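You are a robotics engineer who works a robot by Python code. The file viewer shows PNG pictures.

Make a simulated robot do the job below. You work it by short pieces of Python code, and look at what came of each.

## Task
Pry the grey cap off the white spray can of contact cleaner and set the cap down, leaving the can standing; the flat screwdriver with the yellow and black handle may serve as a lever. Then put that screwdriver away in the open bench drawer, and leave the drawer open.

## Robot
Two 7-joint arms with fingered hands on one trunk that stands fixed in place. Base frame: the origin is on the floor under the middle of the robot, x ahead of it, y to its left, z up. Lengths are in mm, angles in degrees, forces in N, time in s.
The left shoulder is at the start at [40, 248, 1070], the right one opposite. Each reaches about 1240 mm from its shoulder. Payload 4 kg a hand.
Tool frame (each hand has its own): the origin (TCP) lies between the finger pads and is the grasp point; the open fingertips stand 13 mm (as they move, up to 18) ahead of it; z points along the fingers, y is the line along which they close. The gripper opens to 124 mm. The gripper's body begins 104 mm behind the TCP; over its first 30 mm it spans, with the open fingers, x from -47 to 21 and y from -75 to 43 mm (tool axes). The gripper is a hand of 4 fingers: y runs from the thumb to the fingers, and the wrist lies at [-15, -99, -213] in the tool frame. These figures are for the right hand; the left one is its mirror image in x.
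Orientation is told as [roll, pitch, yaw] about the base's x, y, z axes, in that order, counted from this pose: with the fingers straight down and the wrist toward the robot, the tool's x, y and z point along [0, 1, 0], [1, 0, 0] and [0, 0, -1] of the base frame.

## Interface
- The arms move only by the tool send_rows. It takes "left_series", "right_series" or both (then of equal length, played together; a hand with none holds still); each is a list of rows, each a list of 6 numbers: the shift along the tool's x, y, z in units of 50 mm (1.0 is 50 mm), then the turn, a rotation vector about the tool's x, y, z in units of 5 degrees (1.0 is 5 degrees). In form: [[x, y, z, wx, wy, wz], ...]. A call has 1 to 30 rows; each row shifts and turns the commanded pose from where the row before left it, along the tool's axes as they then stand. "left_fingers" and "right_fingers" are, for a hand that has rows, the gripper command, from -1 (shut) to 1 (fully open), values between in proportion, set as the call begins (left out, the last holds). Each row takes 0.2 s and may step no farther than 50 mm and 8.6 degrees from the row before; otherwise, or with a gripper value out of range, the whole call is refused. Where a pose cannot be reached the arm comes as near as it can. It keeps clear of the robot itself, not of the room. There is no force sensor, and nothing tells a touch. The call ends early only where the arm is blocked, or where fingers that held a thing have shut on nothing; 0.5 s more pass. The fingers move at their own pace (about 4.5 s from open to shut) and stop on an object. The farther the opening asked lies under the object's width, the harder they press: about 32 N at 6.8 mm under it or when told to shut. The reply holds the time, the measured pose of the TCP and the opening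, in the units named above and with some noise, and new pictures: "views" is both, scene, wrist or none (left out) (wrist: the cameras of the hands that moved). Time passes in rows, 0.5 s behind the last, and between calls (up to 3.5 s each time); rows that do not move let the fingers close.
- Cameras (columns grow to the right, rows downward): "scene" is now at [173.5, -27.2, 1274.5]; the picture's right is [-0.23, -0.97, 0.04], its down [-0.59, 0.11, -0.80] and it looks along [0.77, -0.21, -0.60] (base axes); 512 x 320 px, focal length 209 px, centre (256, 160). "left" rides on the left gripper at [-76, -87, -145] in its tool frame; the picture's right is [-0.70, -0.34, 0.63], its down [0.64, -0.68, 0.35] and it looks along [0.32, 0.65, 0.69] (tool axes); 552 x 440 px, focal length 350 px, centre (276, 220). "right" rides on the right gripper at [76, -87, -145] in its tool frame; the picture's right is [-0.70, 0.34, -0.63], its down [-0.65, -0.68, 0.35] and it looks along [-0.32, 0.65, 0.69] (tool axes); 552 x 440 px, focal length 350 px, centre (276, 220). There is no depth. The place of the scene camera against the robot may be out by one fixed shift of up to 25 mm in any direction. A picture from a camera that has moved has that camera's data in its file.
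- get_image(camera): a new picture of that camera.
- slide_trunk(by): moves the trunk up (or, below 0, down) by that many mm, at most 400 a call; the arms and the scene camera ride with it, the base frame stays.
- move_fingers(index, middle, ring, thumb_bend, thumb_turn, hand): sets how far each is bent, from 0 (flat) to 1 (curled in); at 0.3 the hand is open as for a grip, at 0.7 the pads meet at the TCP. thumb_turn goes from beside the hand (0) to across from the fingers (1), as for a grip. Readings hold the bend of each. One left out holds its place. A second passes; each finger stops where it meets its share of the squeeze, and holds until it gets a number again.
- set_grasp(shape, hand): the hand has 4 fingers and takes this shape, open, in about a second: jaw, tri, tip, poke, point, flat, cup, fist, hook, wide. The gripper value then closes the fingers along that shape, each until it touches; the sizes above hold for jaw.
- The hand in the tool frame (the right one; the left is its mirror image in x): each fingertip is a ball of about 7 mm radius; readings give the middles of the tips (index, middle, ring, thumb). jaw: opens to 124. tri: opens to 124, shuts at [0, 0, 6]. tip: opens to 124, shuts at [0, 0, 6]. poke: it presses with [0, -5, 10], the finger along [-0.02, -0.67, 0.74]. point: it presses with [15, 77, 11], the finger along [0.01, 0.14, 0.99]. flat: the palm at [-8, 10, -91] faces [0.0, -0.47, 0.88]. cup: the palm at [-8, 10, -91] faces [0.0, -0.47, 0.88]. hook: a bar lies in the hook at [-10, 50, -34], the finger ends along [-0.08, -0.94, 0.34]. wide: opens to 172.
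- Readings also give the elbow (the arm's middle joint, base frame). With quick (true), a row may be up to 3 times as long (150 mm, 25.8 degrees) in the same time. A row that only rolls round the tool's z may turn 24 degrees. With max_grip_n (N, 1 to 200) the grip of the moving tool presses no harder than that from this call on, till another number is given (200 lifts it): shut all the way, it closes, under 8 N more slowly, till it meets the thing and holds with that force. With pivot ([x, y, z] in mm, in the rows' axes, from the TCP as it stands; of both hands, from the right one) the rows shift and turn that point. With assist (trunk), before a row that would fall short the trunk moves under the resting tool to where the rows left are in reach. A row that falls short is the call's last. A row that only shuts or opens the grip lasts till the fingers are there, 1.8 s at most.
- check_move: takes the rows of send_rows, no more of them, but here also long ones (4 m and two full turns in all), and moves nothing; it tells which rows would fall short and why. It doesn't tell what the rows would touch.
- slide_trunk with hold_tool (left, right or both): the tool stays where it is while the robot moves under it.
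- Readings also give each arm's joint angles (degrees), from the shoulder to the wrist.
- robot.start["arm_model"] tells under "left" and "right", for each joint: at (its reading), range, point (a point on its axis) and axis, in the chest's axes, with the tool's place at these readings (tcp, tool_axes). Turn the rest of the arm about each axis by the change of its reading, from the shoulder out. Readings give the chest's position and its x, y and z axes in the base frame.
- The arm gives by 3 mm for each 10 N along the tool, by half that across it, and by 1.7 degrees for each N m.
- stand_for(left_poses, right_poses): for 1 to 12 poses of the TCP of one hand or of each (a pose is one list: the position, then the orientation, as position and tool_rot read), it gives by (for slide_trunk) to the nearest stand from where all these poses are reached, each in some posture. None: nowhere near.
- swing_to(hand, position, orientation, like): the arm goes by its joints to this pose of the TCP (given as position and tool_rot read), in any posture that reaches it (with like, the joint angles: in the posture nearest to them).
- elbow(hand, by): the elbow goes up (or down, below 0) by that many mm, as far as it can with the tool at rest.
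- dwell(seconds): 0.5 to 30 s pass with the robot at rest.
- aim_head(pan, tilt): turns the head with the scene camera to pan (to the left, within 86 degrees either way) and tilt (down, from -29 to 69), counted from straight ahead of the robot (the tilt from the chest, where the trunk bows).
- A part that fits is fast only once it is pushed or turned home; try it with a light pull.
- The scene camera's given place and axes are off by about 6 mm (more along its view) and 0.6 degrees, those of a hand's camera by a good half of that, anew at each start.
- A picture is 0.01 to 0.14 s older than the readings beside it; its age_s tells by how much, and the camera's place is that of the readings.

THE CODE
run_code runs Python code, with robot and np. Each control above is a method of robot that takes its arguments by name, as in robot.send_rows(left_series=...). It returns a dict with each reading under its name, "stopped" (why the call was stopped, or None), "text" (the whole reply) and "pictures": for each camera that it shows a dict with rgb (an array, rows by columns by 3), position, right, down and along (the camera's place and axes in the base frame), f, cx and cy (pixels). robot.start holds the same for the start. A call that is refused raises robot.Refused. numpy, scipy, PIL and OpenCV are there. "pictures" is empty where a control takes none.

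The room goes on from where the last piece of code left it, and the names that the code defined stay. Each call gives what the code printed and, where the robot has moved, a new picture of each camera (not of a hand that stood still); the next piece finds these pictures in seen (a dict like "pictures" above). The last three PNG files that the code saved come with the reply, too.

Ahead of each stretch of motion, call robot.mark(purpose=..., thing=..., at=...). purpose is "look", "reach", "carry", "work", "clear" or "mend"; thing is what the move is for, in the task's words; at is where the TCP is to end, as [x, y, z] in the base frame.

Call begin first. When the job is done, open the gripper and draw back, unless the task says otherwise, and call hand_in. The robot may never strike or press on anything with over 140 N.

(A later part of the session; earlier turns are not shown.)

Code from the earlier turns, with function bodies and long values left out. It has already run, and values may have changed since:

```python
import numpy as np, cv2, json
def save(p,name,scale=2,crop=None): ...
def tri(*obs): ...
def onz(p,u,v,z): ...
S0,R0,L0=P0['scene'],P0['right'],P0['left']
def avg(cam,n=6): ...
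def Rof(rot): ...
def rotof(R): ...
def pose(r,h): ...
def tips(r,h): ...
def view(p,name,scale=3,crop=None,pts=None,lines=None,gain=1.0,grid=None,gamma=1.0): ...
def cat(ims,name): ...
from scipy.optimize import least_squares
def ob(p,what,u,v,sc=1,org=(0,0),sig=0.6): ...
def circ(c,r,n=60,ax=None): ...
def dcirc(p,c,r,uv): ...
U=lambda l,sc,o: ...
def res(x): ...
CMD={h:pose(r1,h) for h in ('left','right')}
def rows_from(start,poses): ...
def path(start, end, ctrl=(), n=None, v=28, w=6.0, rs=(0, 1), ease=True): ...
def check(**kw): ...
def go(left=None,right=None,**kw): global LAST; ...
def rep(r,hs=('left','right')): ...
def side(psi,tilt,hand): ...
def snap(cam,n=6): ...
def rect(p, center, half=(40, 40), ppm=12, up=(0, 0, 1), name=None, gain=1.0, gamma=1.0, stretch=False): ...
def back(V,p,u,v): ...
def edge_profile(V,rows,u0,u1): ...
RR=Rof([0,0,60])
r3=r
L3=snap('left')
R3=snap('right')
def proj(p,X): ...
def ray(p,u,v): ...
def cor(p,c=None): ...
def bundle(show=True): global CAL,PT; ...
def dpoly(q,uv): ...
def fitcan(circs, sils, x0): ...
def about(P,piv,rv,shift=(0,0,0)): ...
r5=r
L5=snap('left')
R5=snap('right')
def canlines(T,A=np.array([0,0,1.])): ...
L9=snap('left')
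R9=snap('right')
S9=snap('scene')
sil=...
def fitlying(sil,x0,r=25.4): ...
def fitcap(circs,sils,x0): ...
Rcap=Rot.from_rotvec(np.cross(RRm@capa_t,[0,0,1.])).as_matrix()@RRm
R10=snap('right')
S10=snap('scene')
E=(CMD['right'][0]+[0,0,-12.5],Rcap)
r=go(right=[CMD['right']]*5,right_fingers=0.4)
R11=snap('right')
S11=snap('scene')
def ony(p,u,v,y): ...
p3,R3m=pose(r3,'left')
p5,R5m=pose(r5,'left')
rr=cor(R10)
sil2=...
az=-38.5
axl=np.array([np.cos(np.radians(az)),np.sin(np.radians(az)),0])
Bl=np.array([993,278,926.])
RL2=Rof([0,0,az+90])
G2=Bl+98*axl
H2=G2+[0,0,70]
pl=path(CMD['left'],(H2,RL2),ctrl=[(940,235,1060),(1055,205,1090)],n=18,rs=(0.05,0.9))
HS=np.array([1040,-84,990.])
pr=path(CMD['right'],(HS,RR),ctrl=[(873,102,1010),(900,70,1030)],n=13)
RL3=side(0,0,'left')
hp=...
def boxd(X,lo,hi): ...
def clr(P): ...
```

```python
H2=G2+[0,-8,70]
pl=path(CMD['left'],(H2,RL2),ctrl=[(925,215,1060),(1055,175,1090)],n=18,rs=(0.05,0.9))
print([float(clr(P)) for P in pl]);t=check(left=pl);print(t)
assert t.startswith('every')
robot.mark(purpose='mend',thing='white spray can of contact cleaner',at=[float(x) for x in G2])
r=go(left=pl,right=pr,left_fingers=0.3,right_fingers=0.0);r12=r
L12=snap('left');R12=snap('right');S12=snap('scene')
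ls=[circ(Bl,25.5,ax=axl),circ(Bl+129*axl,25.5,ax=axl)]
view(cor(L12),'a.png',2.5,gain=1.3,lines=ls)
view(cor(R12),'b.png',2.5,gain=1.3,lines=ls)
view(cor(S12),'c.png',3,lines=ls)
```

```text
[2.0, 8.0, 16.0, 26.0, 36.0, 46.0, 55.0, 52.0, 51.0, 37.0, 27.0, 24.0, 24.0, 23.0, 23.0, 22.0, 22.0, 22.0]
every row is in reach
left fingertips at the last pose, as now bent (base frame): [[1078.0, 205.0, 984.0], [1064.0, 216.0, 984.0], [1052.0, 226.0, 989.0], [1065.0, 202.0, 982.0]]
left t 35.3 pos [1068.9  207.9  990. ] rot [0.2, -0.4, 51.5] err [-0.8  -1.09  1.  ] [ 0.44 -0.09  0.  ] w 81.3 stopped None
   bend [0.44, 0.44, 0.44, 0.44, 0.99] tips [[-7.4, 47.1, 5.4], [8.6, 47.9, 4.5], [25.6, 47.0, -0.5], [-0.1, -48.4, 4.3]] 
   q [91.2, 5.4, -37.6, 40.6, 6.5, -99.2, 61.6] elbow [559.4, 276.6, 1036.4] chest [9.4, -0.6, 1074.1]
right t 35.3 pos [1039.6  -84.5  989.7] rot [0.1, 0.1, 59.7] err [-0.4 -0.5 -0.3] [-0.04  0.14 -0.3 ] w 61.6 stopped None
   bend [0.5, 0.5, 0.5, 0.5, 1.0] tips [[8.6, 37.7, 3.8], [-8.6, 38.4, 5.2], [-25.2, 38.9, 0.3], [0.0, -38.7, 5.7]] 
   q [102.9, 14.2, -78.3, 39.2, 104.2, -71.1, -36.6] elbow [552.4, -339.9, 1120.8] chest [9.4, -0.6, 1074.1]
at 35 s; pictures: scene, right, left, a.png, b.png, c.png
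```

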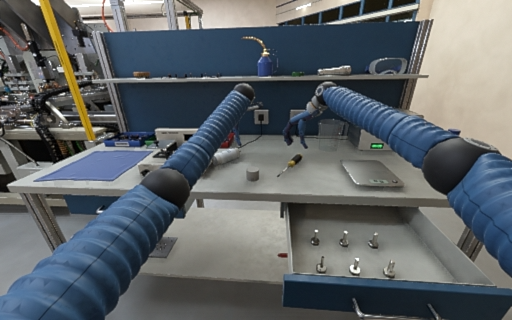

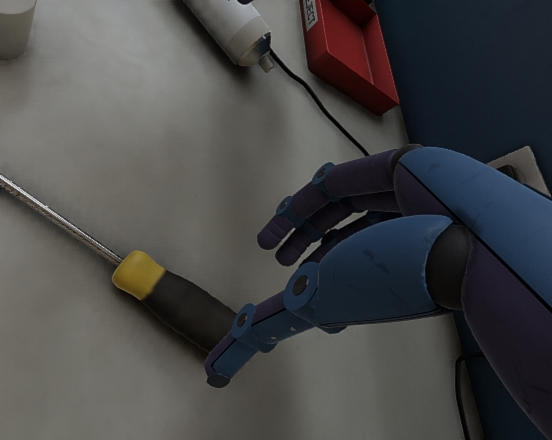

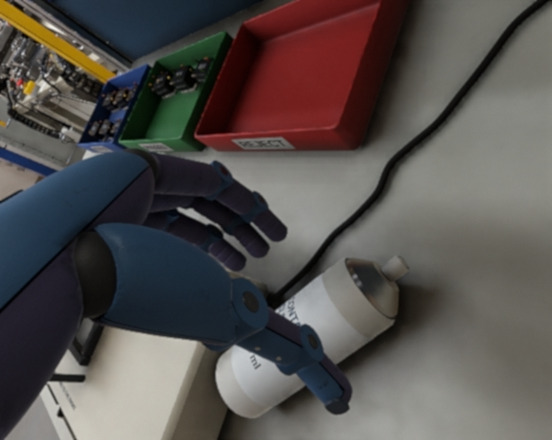

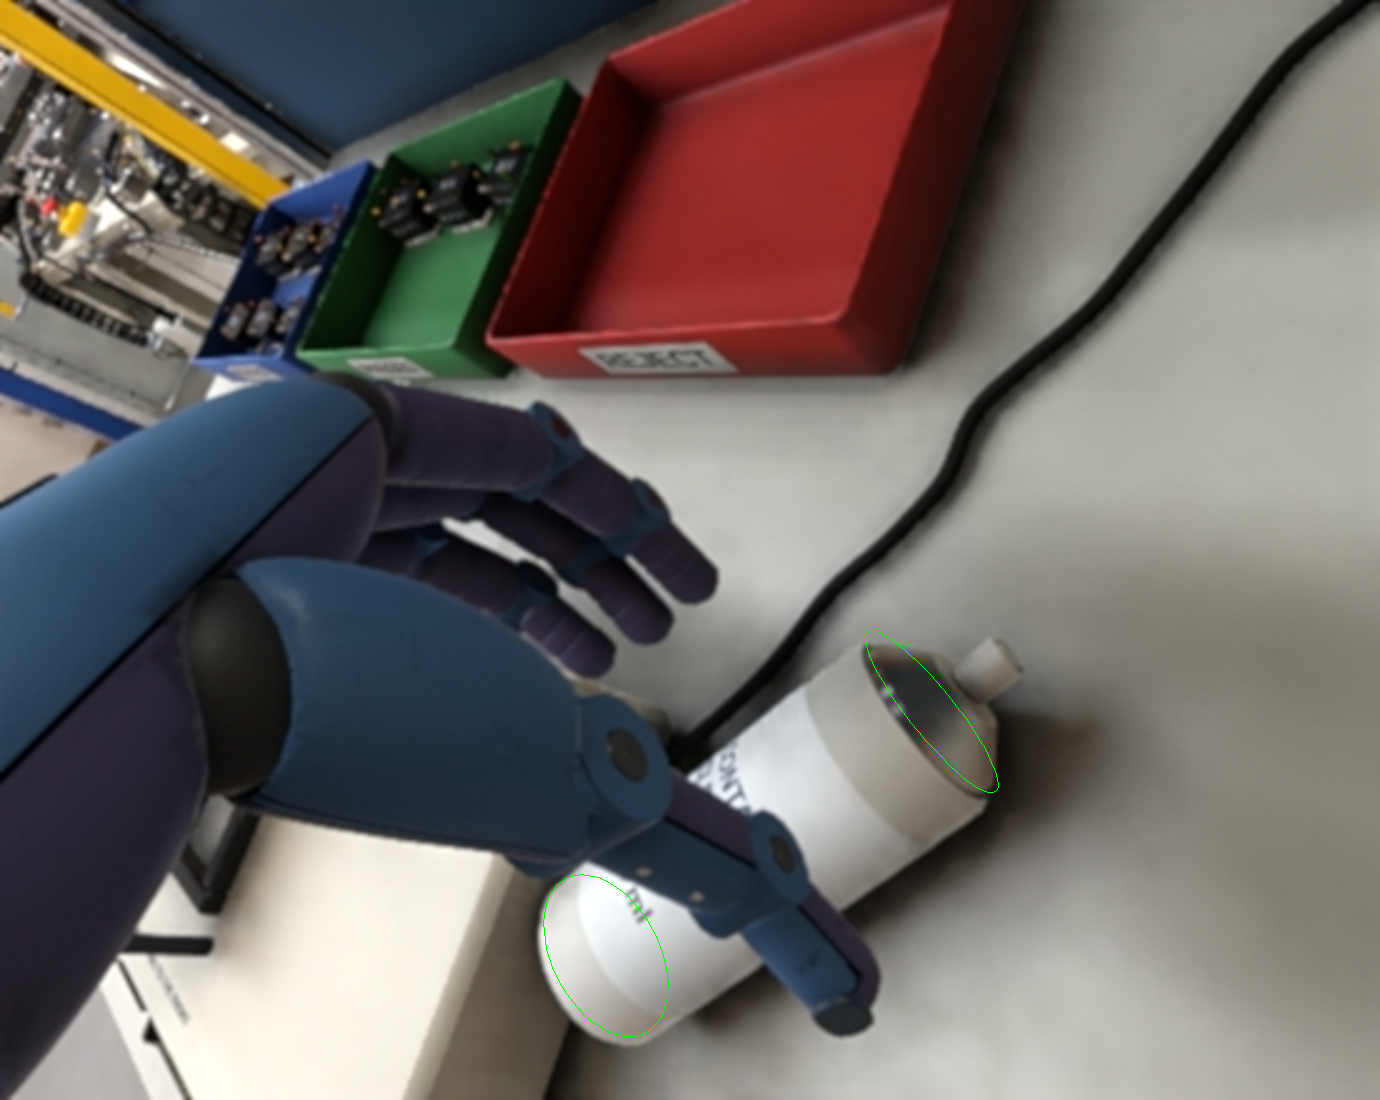

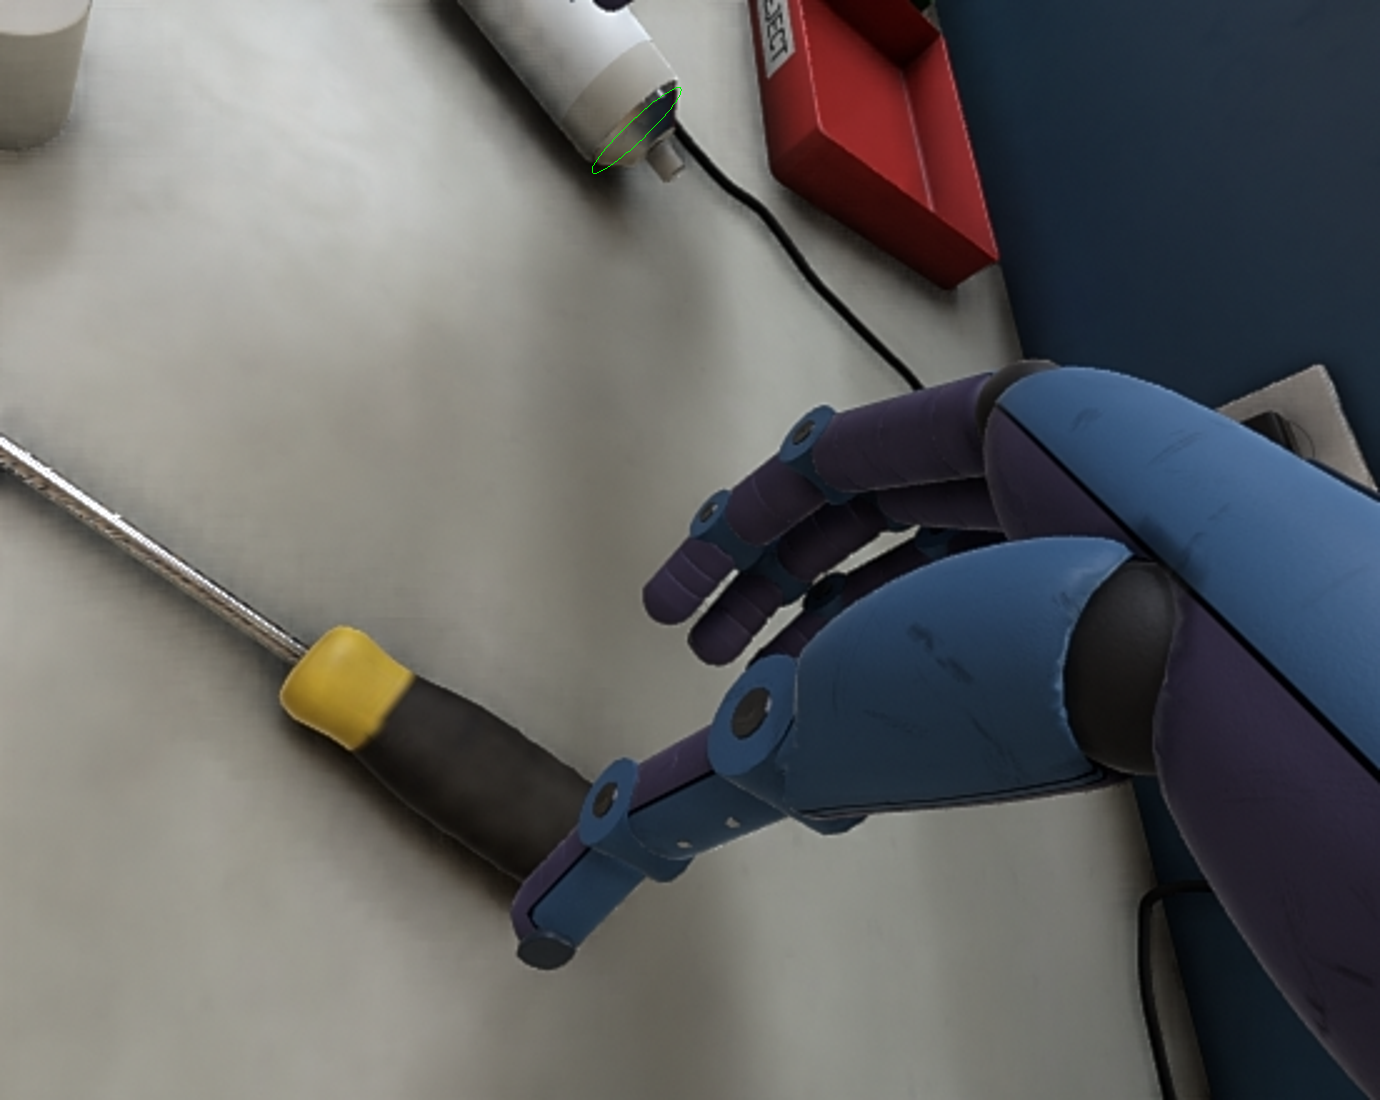

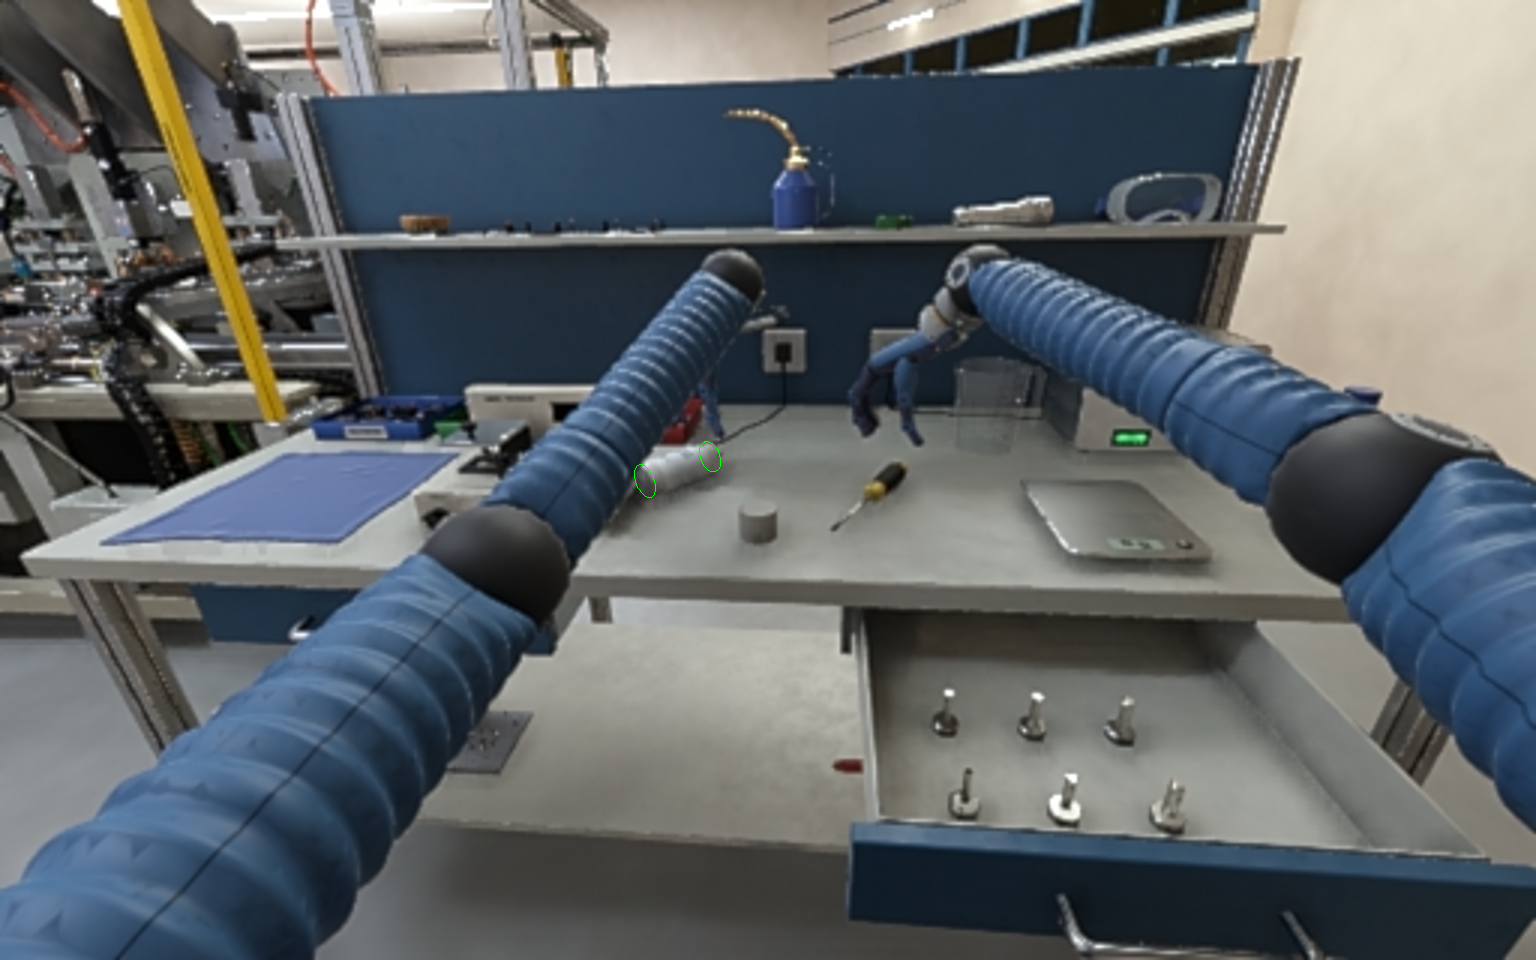

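```python
l,rr=cor(L12),cor(R12);Z=(0,0)
sil3=[(l,U([(690,773),(750,729),(805,686),(855,649),(980,813),(925,846),(840,905),(755,966),(660,1036)],2.5,Z)),(rr,U([(462,2),(520,73),(560,122),(585,153),(632,12),(653,41),(675,72)],2.5,Z))]
def fitly(sil,x0):
    def res(x):
        ax=np.array([np.cos(np.radians(x[2])),np.sin(np.radians(x[2])),0]);c=np.array([1050,x[0],x[1]]);out=[]
        for p,uv in sil:
            for w in uv:
                o,d=ray(p,*w);n=np.cross(d,ax);n/=np.linalg.norm(n);out.append((abs(n@(o-c))-x[3])*p['f']/np.linalg.norm(o-c))
        return out
    f=least_squares(res,x0);print(f.x,np.sqrt(np.mean(f.fun**2)));return f.x
fitly(sil3,[232,926,-38,25.5]);xl=fitly(sil3+sil2,[232,926,-38,25.5])
print('nozzle',tri((l,1008/2.5,655/2.5),(rr,676/2.5,174/2.5),(cor(R9),*U((843,1050),6,(170,230)))))
print('cable',[onz(l,u/2.5,v/2.5,903)[:2] for u,v in [(690,745),(770,670),(835,590),(940,490),(975,415)]])
print('red corner',tri((l,843/2.5,318/2.5),(rr,820/2.5,128/2.5)),tri((l,898/2.5,370/2.5),(rr,773/2.5,175/2.5)))
print('sd',[onz(rr,u/2.5,v/2.5,z) for u,v,z in [(0,449,907),(300,657,912),(385,712,913),(555,830,915)]])
print(tri((rr,302/2.5,659/2.5),(cor(R0),*U((742,277),8,(65,85)))))
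```

```text
[228.21 930.95 -38.33  25.5 ] 0.7532561384604737
[228.88 929.6  -38.    25.75] 0.8219535042425822
nozzle (array([1112.08,  182.02,  928.08]), [1.0, 1.1, 0.9])
cable [array([1059.16,  294.36]), array([1092.77,  271.01]), array([1124.62,  255.68]), array([1163.4 ,  228.93]), array([1189.98,  224.92])]
red corner (array([1201.32,  255.58,  944.78]), [1.2, 1.2]) (array([1203.17,  256.35,  907.89]), [1.0, 1.0])
sd [array([917.55,  -9.09, 907.  ]), array([987.04, -50.58, 912.  ]), array([1009.87,  -62.83,  913.  ]), array([1061.16,  -92.32,  915.  ])]
(array([986.62, -52.85, 914.08]), [1.2, 1.2])
at 35 s; pictures: none, as the robot has not moved
```

```python
az=-38.1;axl=np.array([np.cos(np.radians(az)),np.sin(np.radians(az)),0])
Bl=np.array([990.5,276.2,928.5])
RL2=Rof([0,0,az+90]);G2=Bl+93*axl+RL2[:,1]*2;G2[2]=919
robot.mark(purpose='mend',thing='white spray can of contact cleaner',at=[float(x) for x in G2])
r=go(left=path(CMD['left'],(G2,RL2),ctrl=[G2+[1,-1,55]],n=8));r13=r
L13=snap('left');R13=snap('right')
ls=[circ(Bl,25.5,ax=axl),circ(Bl+127*axl,25.5,ax=axl)]
view(cor(L13),'a.png',2.5,gain=1.3,lines=ls)
view(cor(R13),'b.png',5,(150,0,350,130),gain=1.3,lines=ls,pts=tips(r,'left'))
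```

```text
left t 37.4 pos [1065.   220.5  919.2] rot [0.1, -0.1, 51.8] err [0.08 0.11 0.2 ] [ 0.14  0.02 -0.1 ] w 81.3 stopped None
   bend [0.44, 0.44, 0.44, 0.44, 0.99] tips [[-7.4, 47.1, 5.4], [8.6, 47.9, 4.5], [25.6, 47.0, -0.5], [-0.1, -48.4, 4.3]] 
   q [85.9, 8.0, -39.0, 45.6, 7.6, -98.2, 64.2] elbow [552.2, 299.5, 984.9] chest [10.2, 1.2, 1072.9]
at 37 s; pictures: scene, left, a.png, b.png
```

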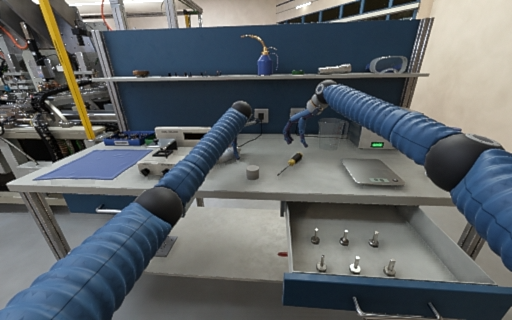

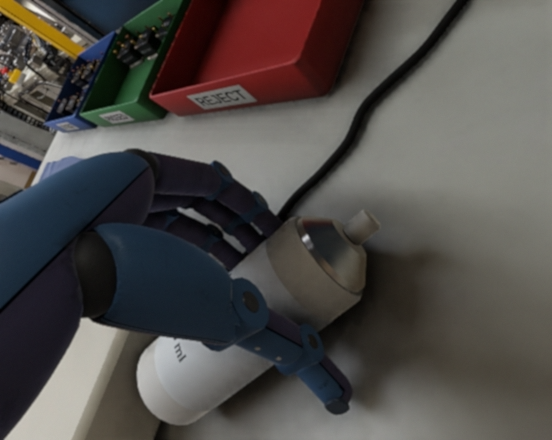

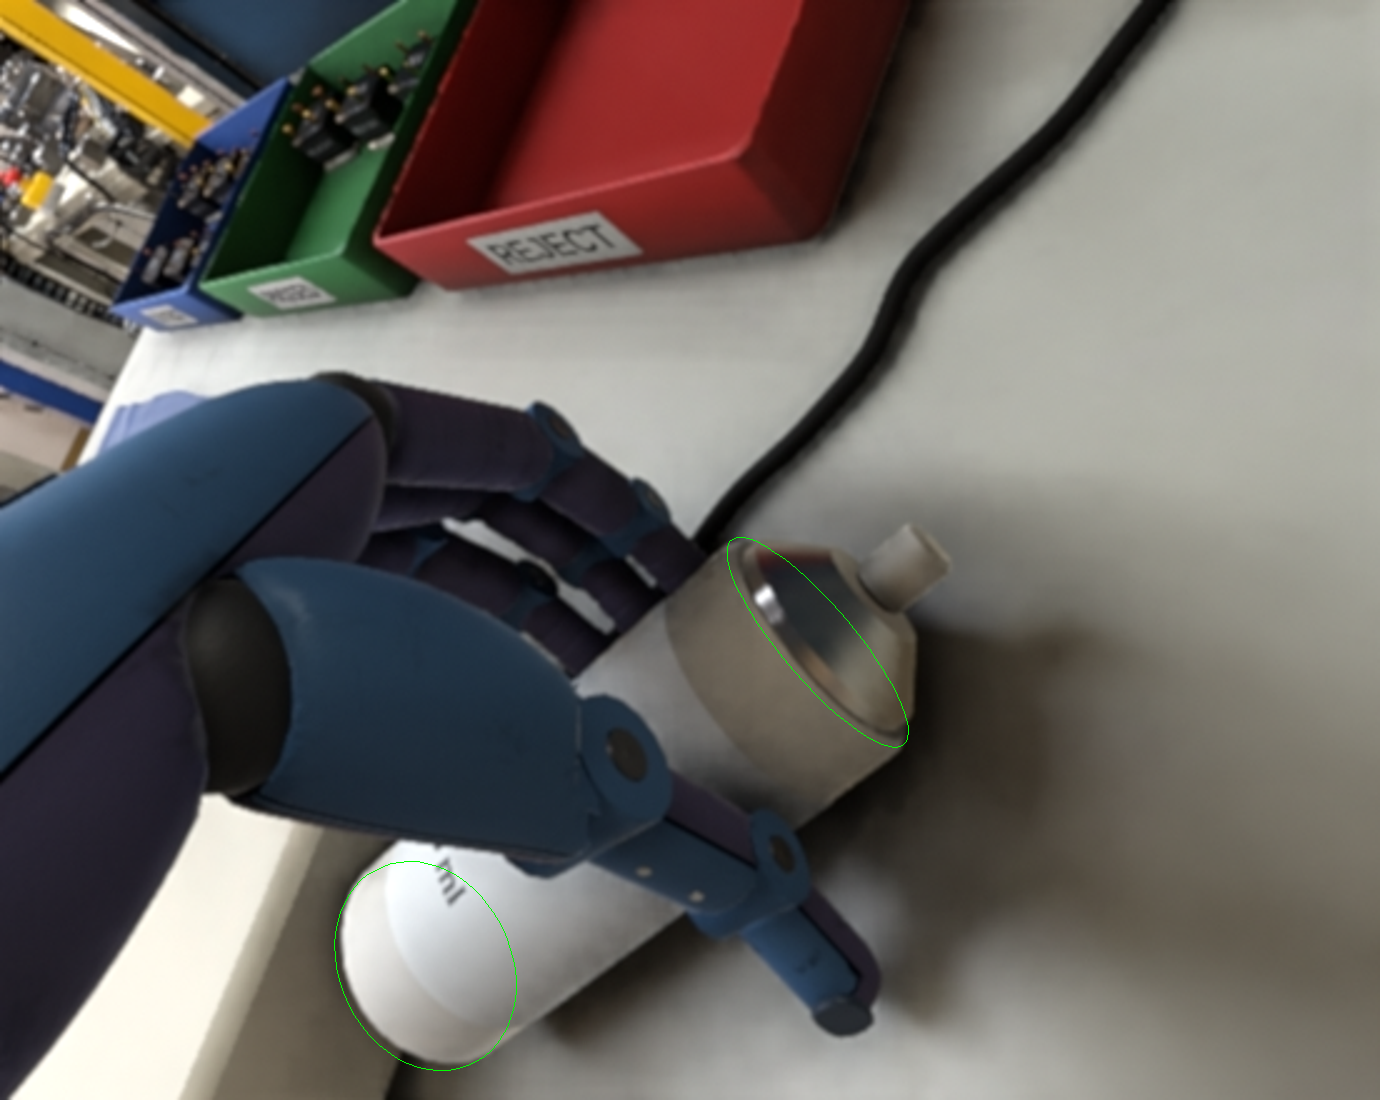

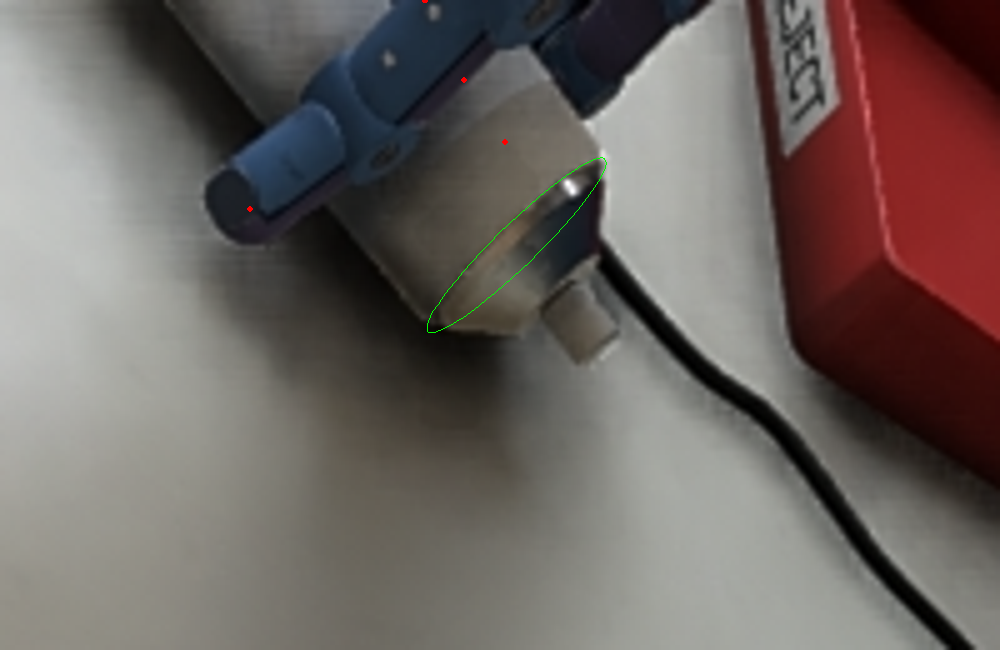

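```python
pl=path(CMD['left'],(G2+[0,0,-2],RL2),n=2)
r=go(left=pl+[pl[-1]]*11,left_fingers=-1,max_grip_n=15);r14=r
L14=snap('left');R14=snap('right')
view(cor(L14),'a.png',2.5,gain=1.3,lines=ls)
view(cor(R14),'b.png',5,(150,0,350,130),gain=1.3,lines=ls,pts=tips(r,'left'))
```

```text
left t 40.0 pos [1064.6  218.4  916.3] rot [0.1, -0.1, 51.8] err [-0.32 -1.99 -0.7 ] [ 0.14  0.02 -0.1 ] w 64.3 stopped None
   bend [0.57, 0.56, 0.56, 0.44, 1.0] tips [[-7.7, 27.8, 4.8], [9.0, 27.7, 5.5], [25.7, 30.4, -0.3], [0.5, -44.1, 6.2]] 
   q [85.7, 8.1, -39.0, 45.7, 7.6, -98.1, 64.2] elbow [553.4, 299.9, 981.9] chest [10.3, 1.2, 1072.9]
at 40 s; pictures: scene, left, a.png, b.png
```

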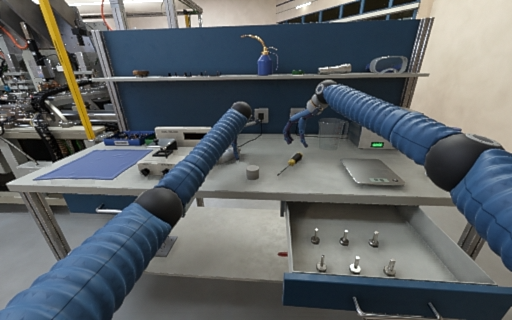

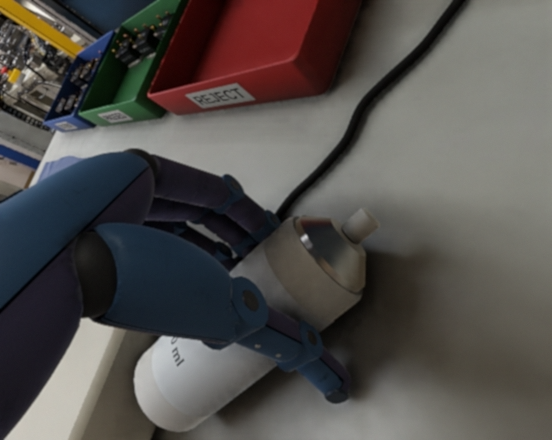

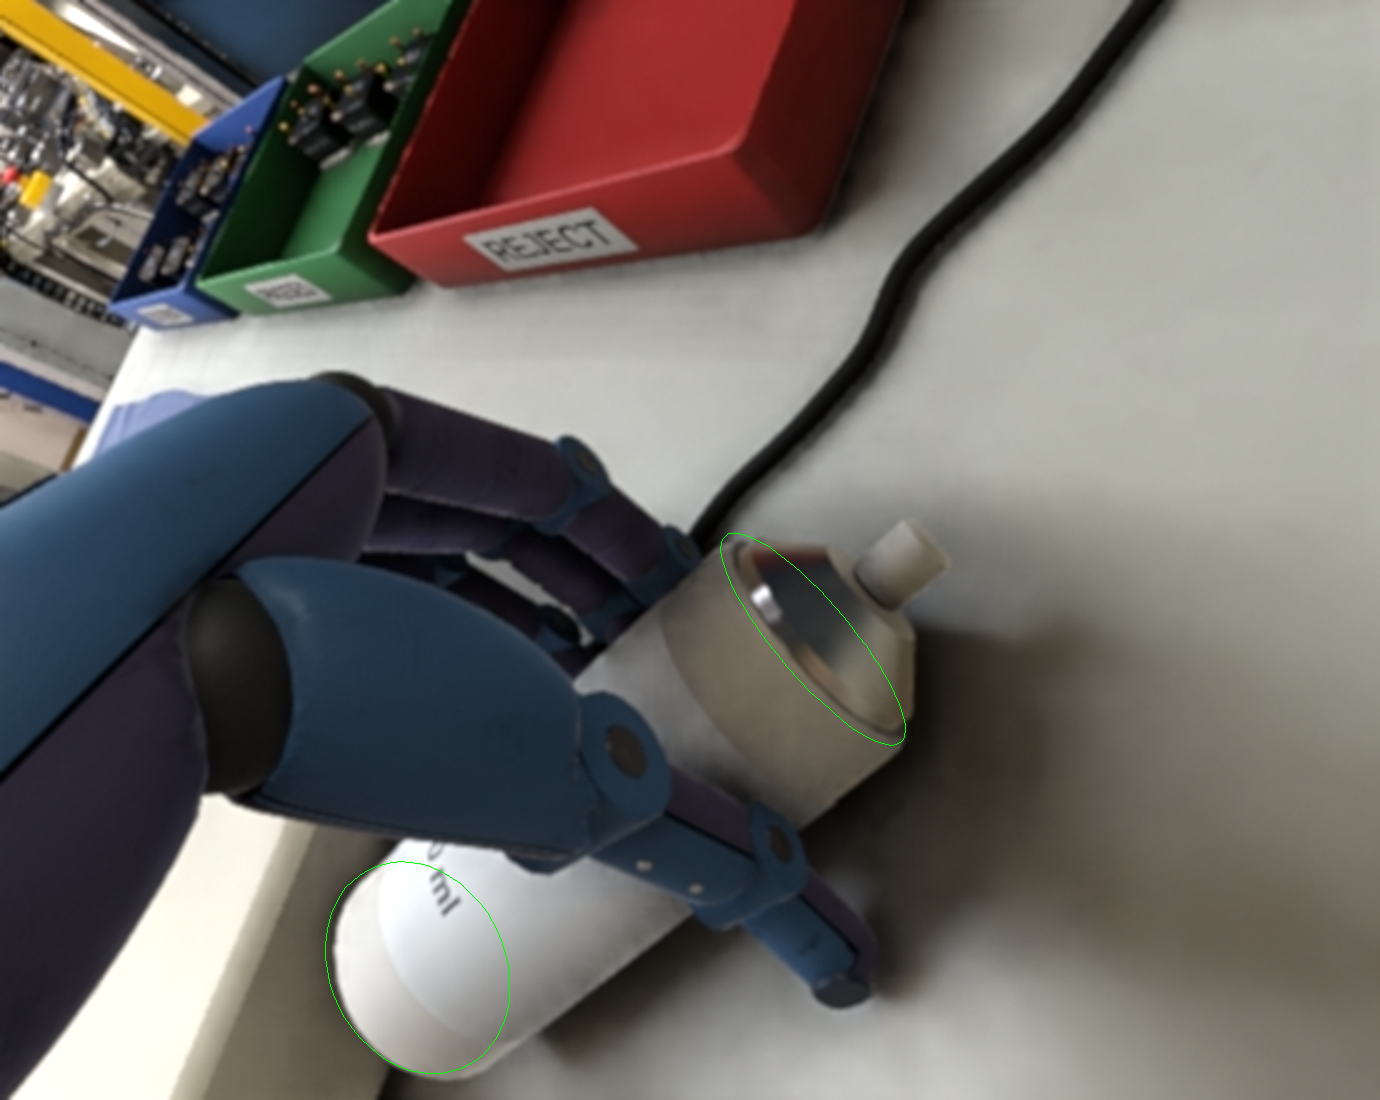

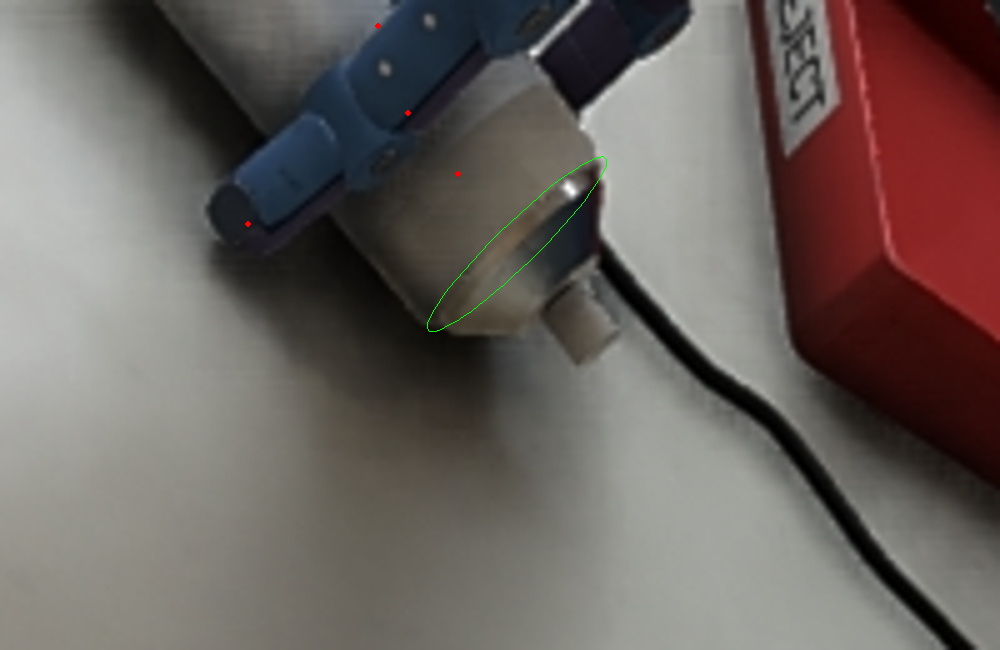

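```python
r=go(left=[CMD['left']]*4);r15=r
L15=snap('left');R15=snap('right')
view(cor(L15),'a.png',2.5,gain=1.3,lines=ls)
view(cor(R15),'b.png',5,(150,0,350,130),gain=1.3,lines=ls,pts=tips(r,'left'))
```

```text
left t 40.9 pos [1064.6  218.3  916.3] rot [0.1, 0.0, 51.9] err [-0.32 -2.09 -0.7 ] [0.06 0.08 0.  ] w 64.2 stopped None
   bend [0.57, 0.57, 0.56, 0.44, 1.0] tips [[-7.9, 27.9, 4.9], [9.0, 27.7, 5.5], [25.7, 30.4, -0.3], [0.6, -45.2, 5.3]] 
   q [85.7, 8.0, -39.0, 45.7, 7.5, -98.1, 64.2] elbow [553.4, 299.9, 981.9] chest [10.3, 1.2, 1072.9]
at 41 s; pictures: scene, a.png, b.png
```

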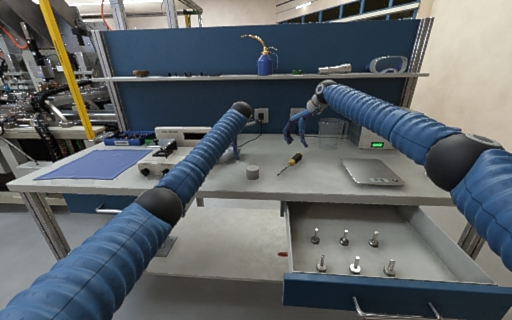

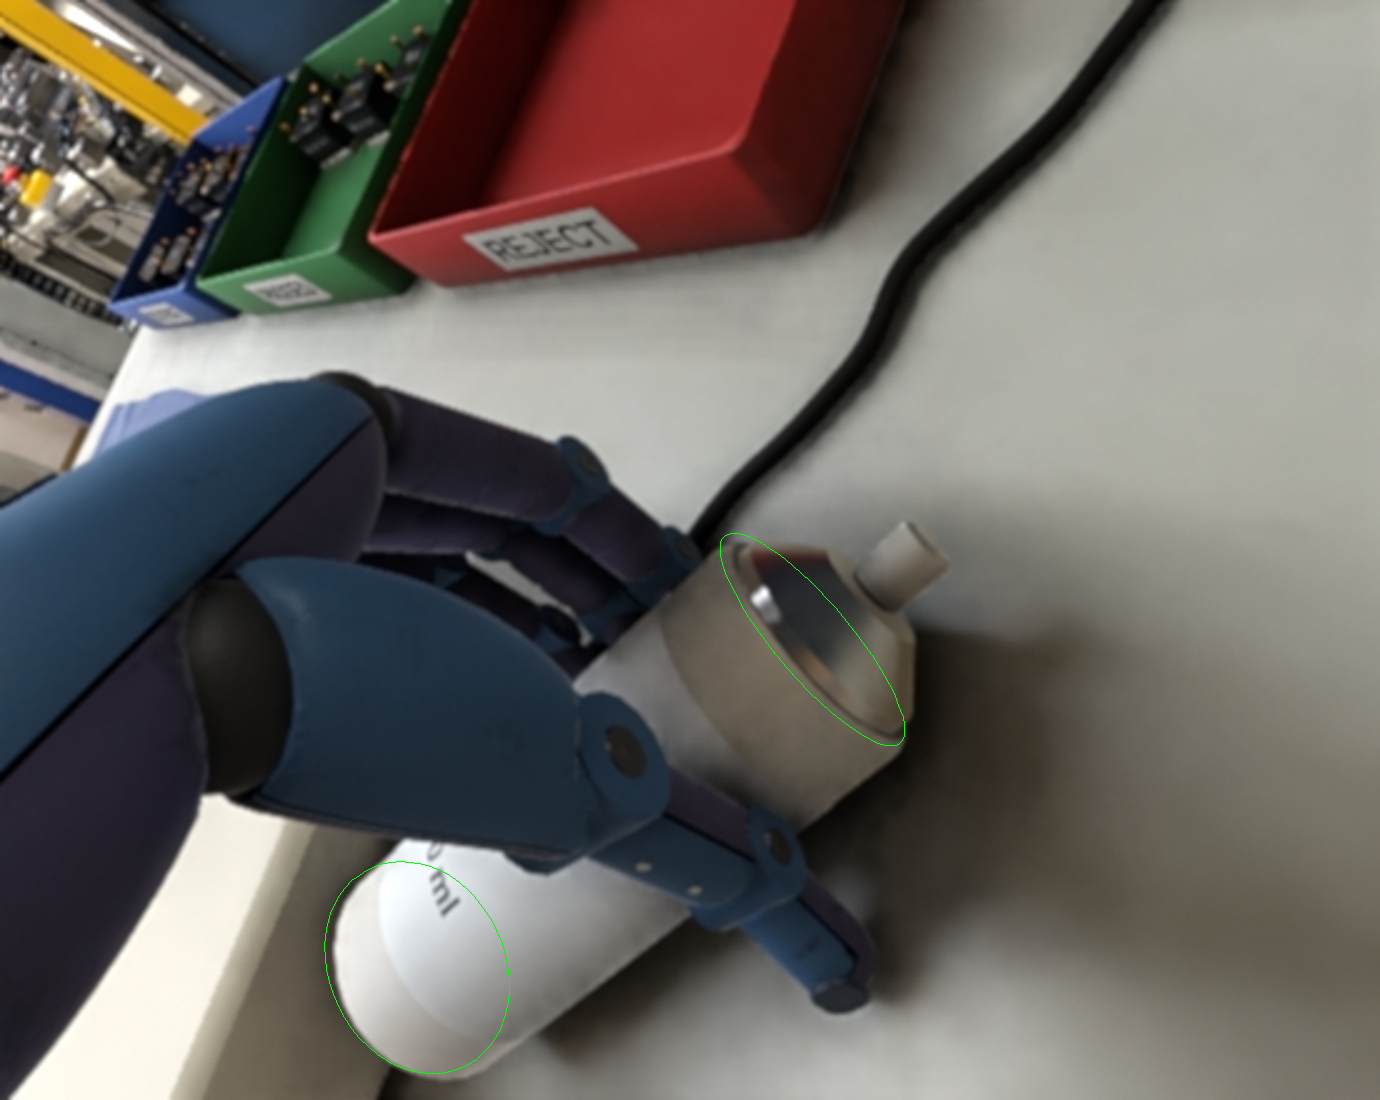

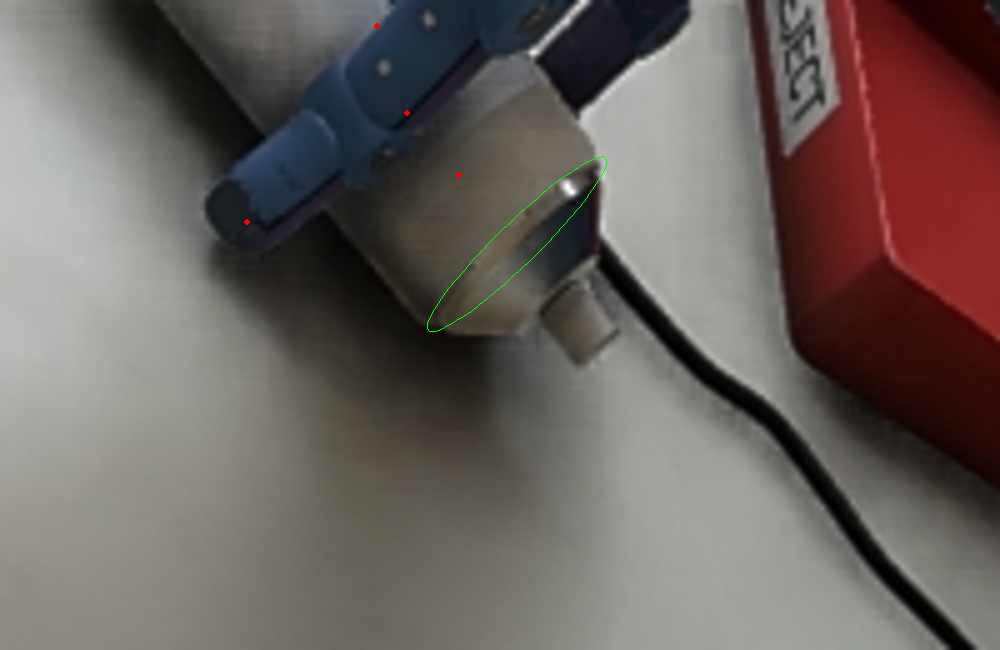

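```python
l,rr=cor(L15),cor(R15);p,R=pose(r15,'left');o=(150,0)
for n,a,b in [('T2',(779,847),(384,158)),('nail',(838,997),(228,207)),('nozzle',(926,545),(603,349))]:
    X,e=tri((l,*U(a,2.5,Z)),(rr,*U(b,5,o)));print(n,X,R.T@(X-p),e)
view(l,'a.png',5,(120,190,400,440),gain=1.6)
view(rr,'b.png',9,(175,0,290,85),gain=1.8,gamma=0.8)
view(cor(snap('scene')),'c.png',14,(200,120,280,190),gain=1.2)
```

```text
T2 [1052.18  185.17  937.31] [-10.63 -33.73 -21.03] [0.8, 0.8]
nail [1030.3   178.11  915.32] [  2.19 -52.79   0.99] [0.4, 0.4]
nozzle [1110.48  178.63  931.52] [-60.55  -2.91 -15.33] [0.1, 0.1]
at 41 s; pictures: a.png, b.png, c.png
```

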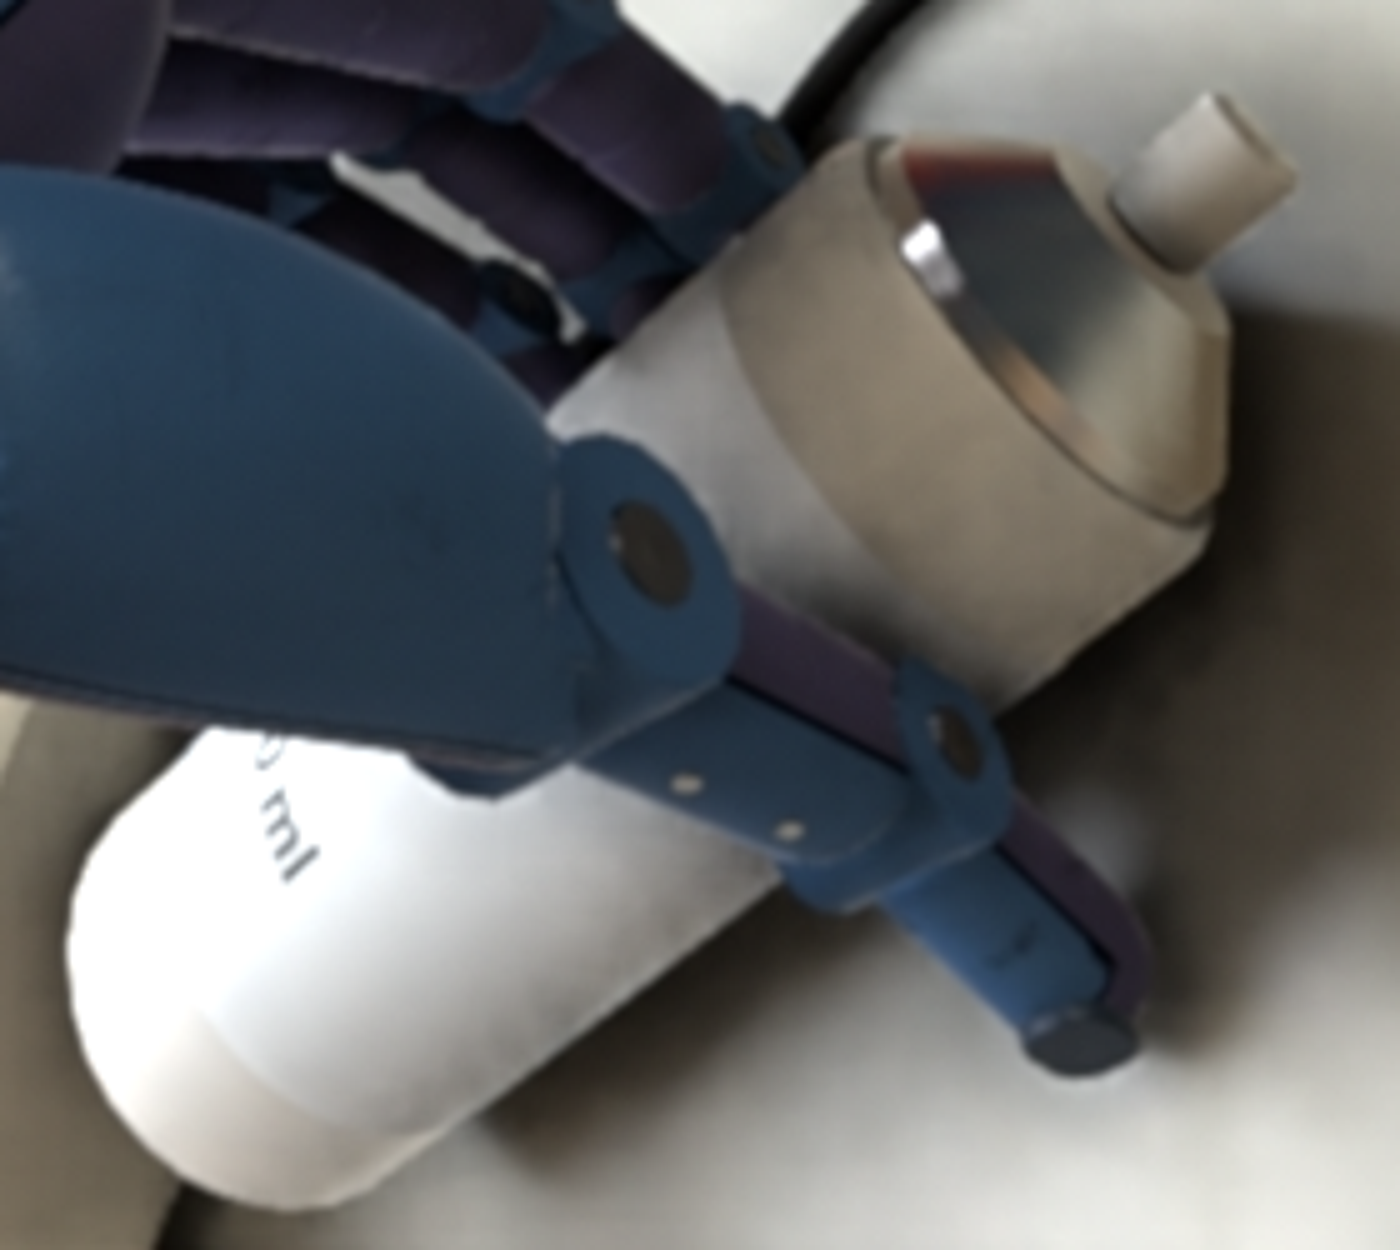

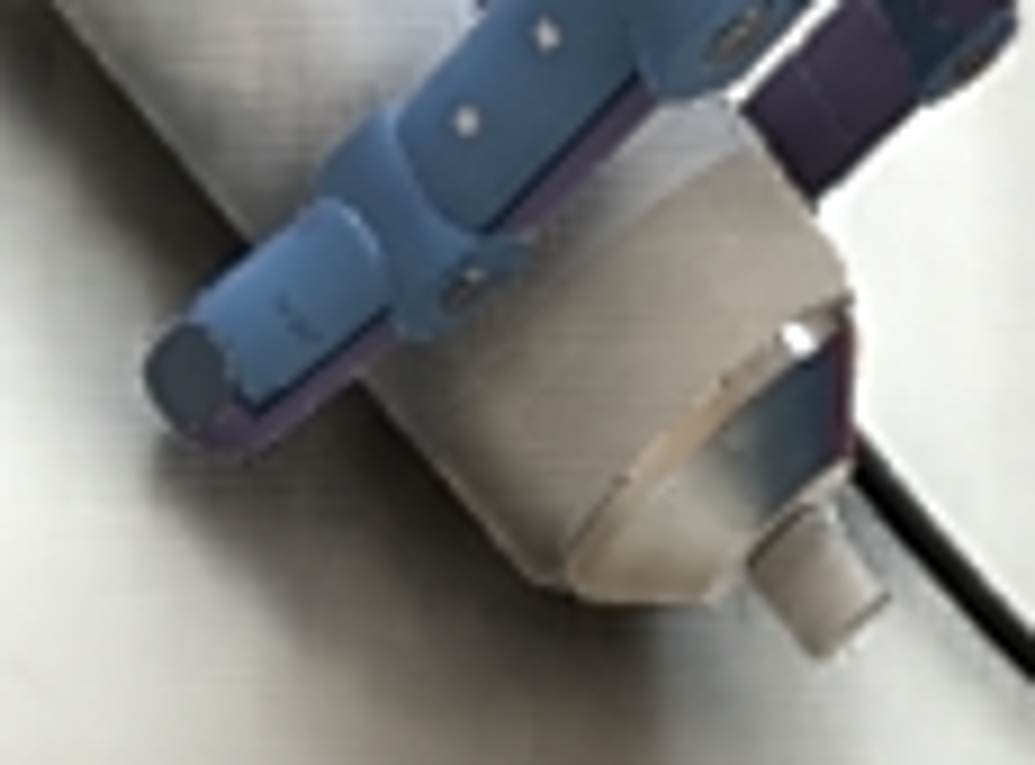

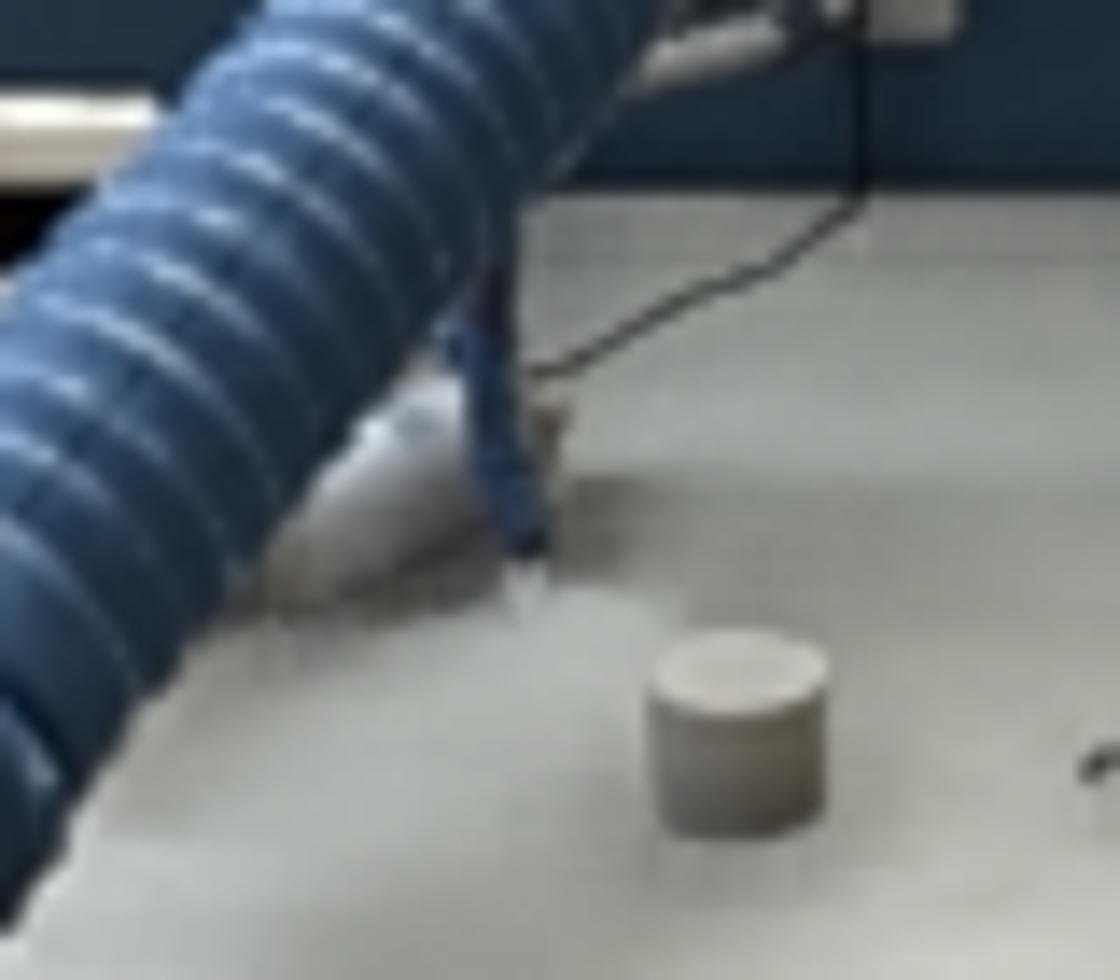

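```python
robot.mark(purpose='mend',thing='white spray can of contact cleaner',at=[895.,240.,995.])
E=(CMD['left'][0]+[-8,-22,35],RL2)
r=go(left=path(CMD['left'],E,ctrl=[CMD['left'][0]+[0,-5,18]],n=6));r16=r
L16=snap('left');R16=snap('right');S16=snap('scene')
view(cor(L16),'a.png',5,(120,190,400,440),gain=1.3)
view(cor(R16),'b.png',5,(130,0,350,130),gain=1.3)
```

```text
left t 42.5 pos [1056.6  196.8  952.1] rot [0.1, -0.2, 51.8] err [-0.32 -1.59  0.1 ] [ 0.22 -0.04 -0.1 ] w 62.4 stopped None
   bend [0.57, 0.56, 0.56, 0.45, 1.0] tips [[-7.9, 27.9, 4.9], [9.0, 27.7, 5.5], [25.7, 30.4, -0.3], [-0.2, -44.8, 4.4]] 
   q [87.4, 6.9, -38.6, 46.8, 7.2, -101.2, 64.2] elbow [555.2, 288.5, 997.8] chest [10.4, 1.1, 1072.9]
at 43 s; pictures: scene, left, a.png, b.png
```

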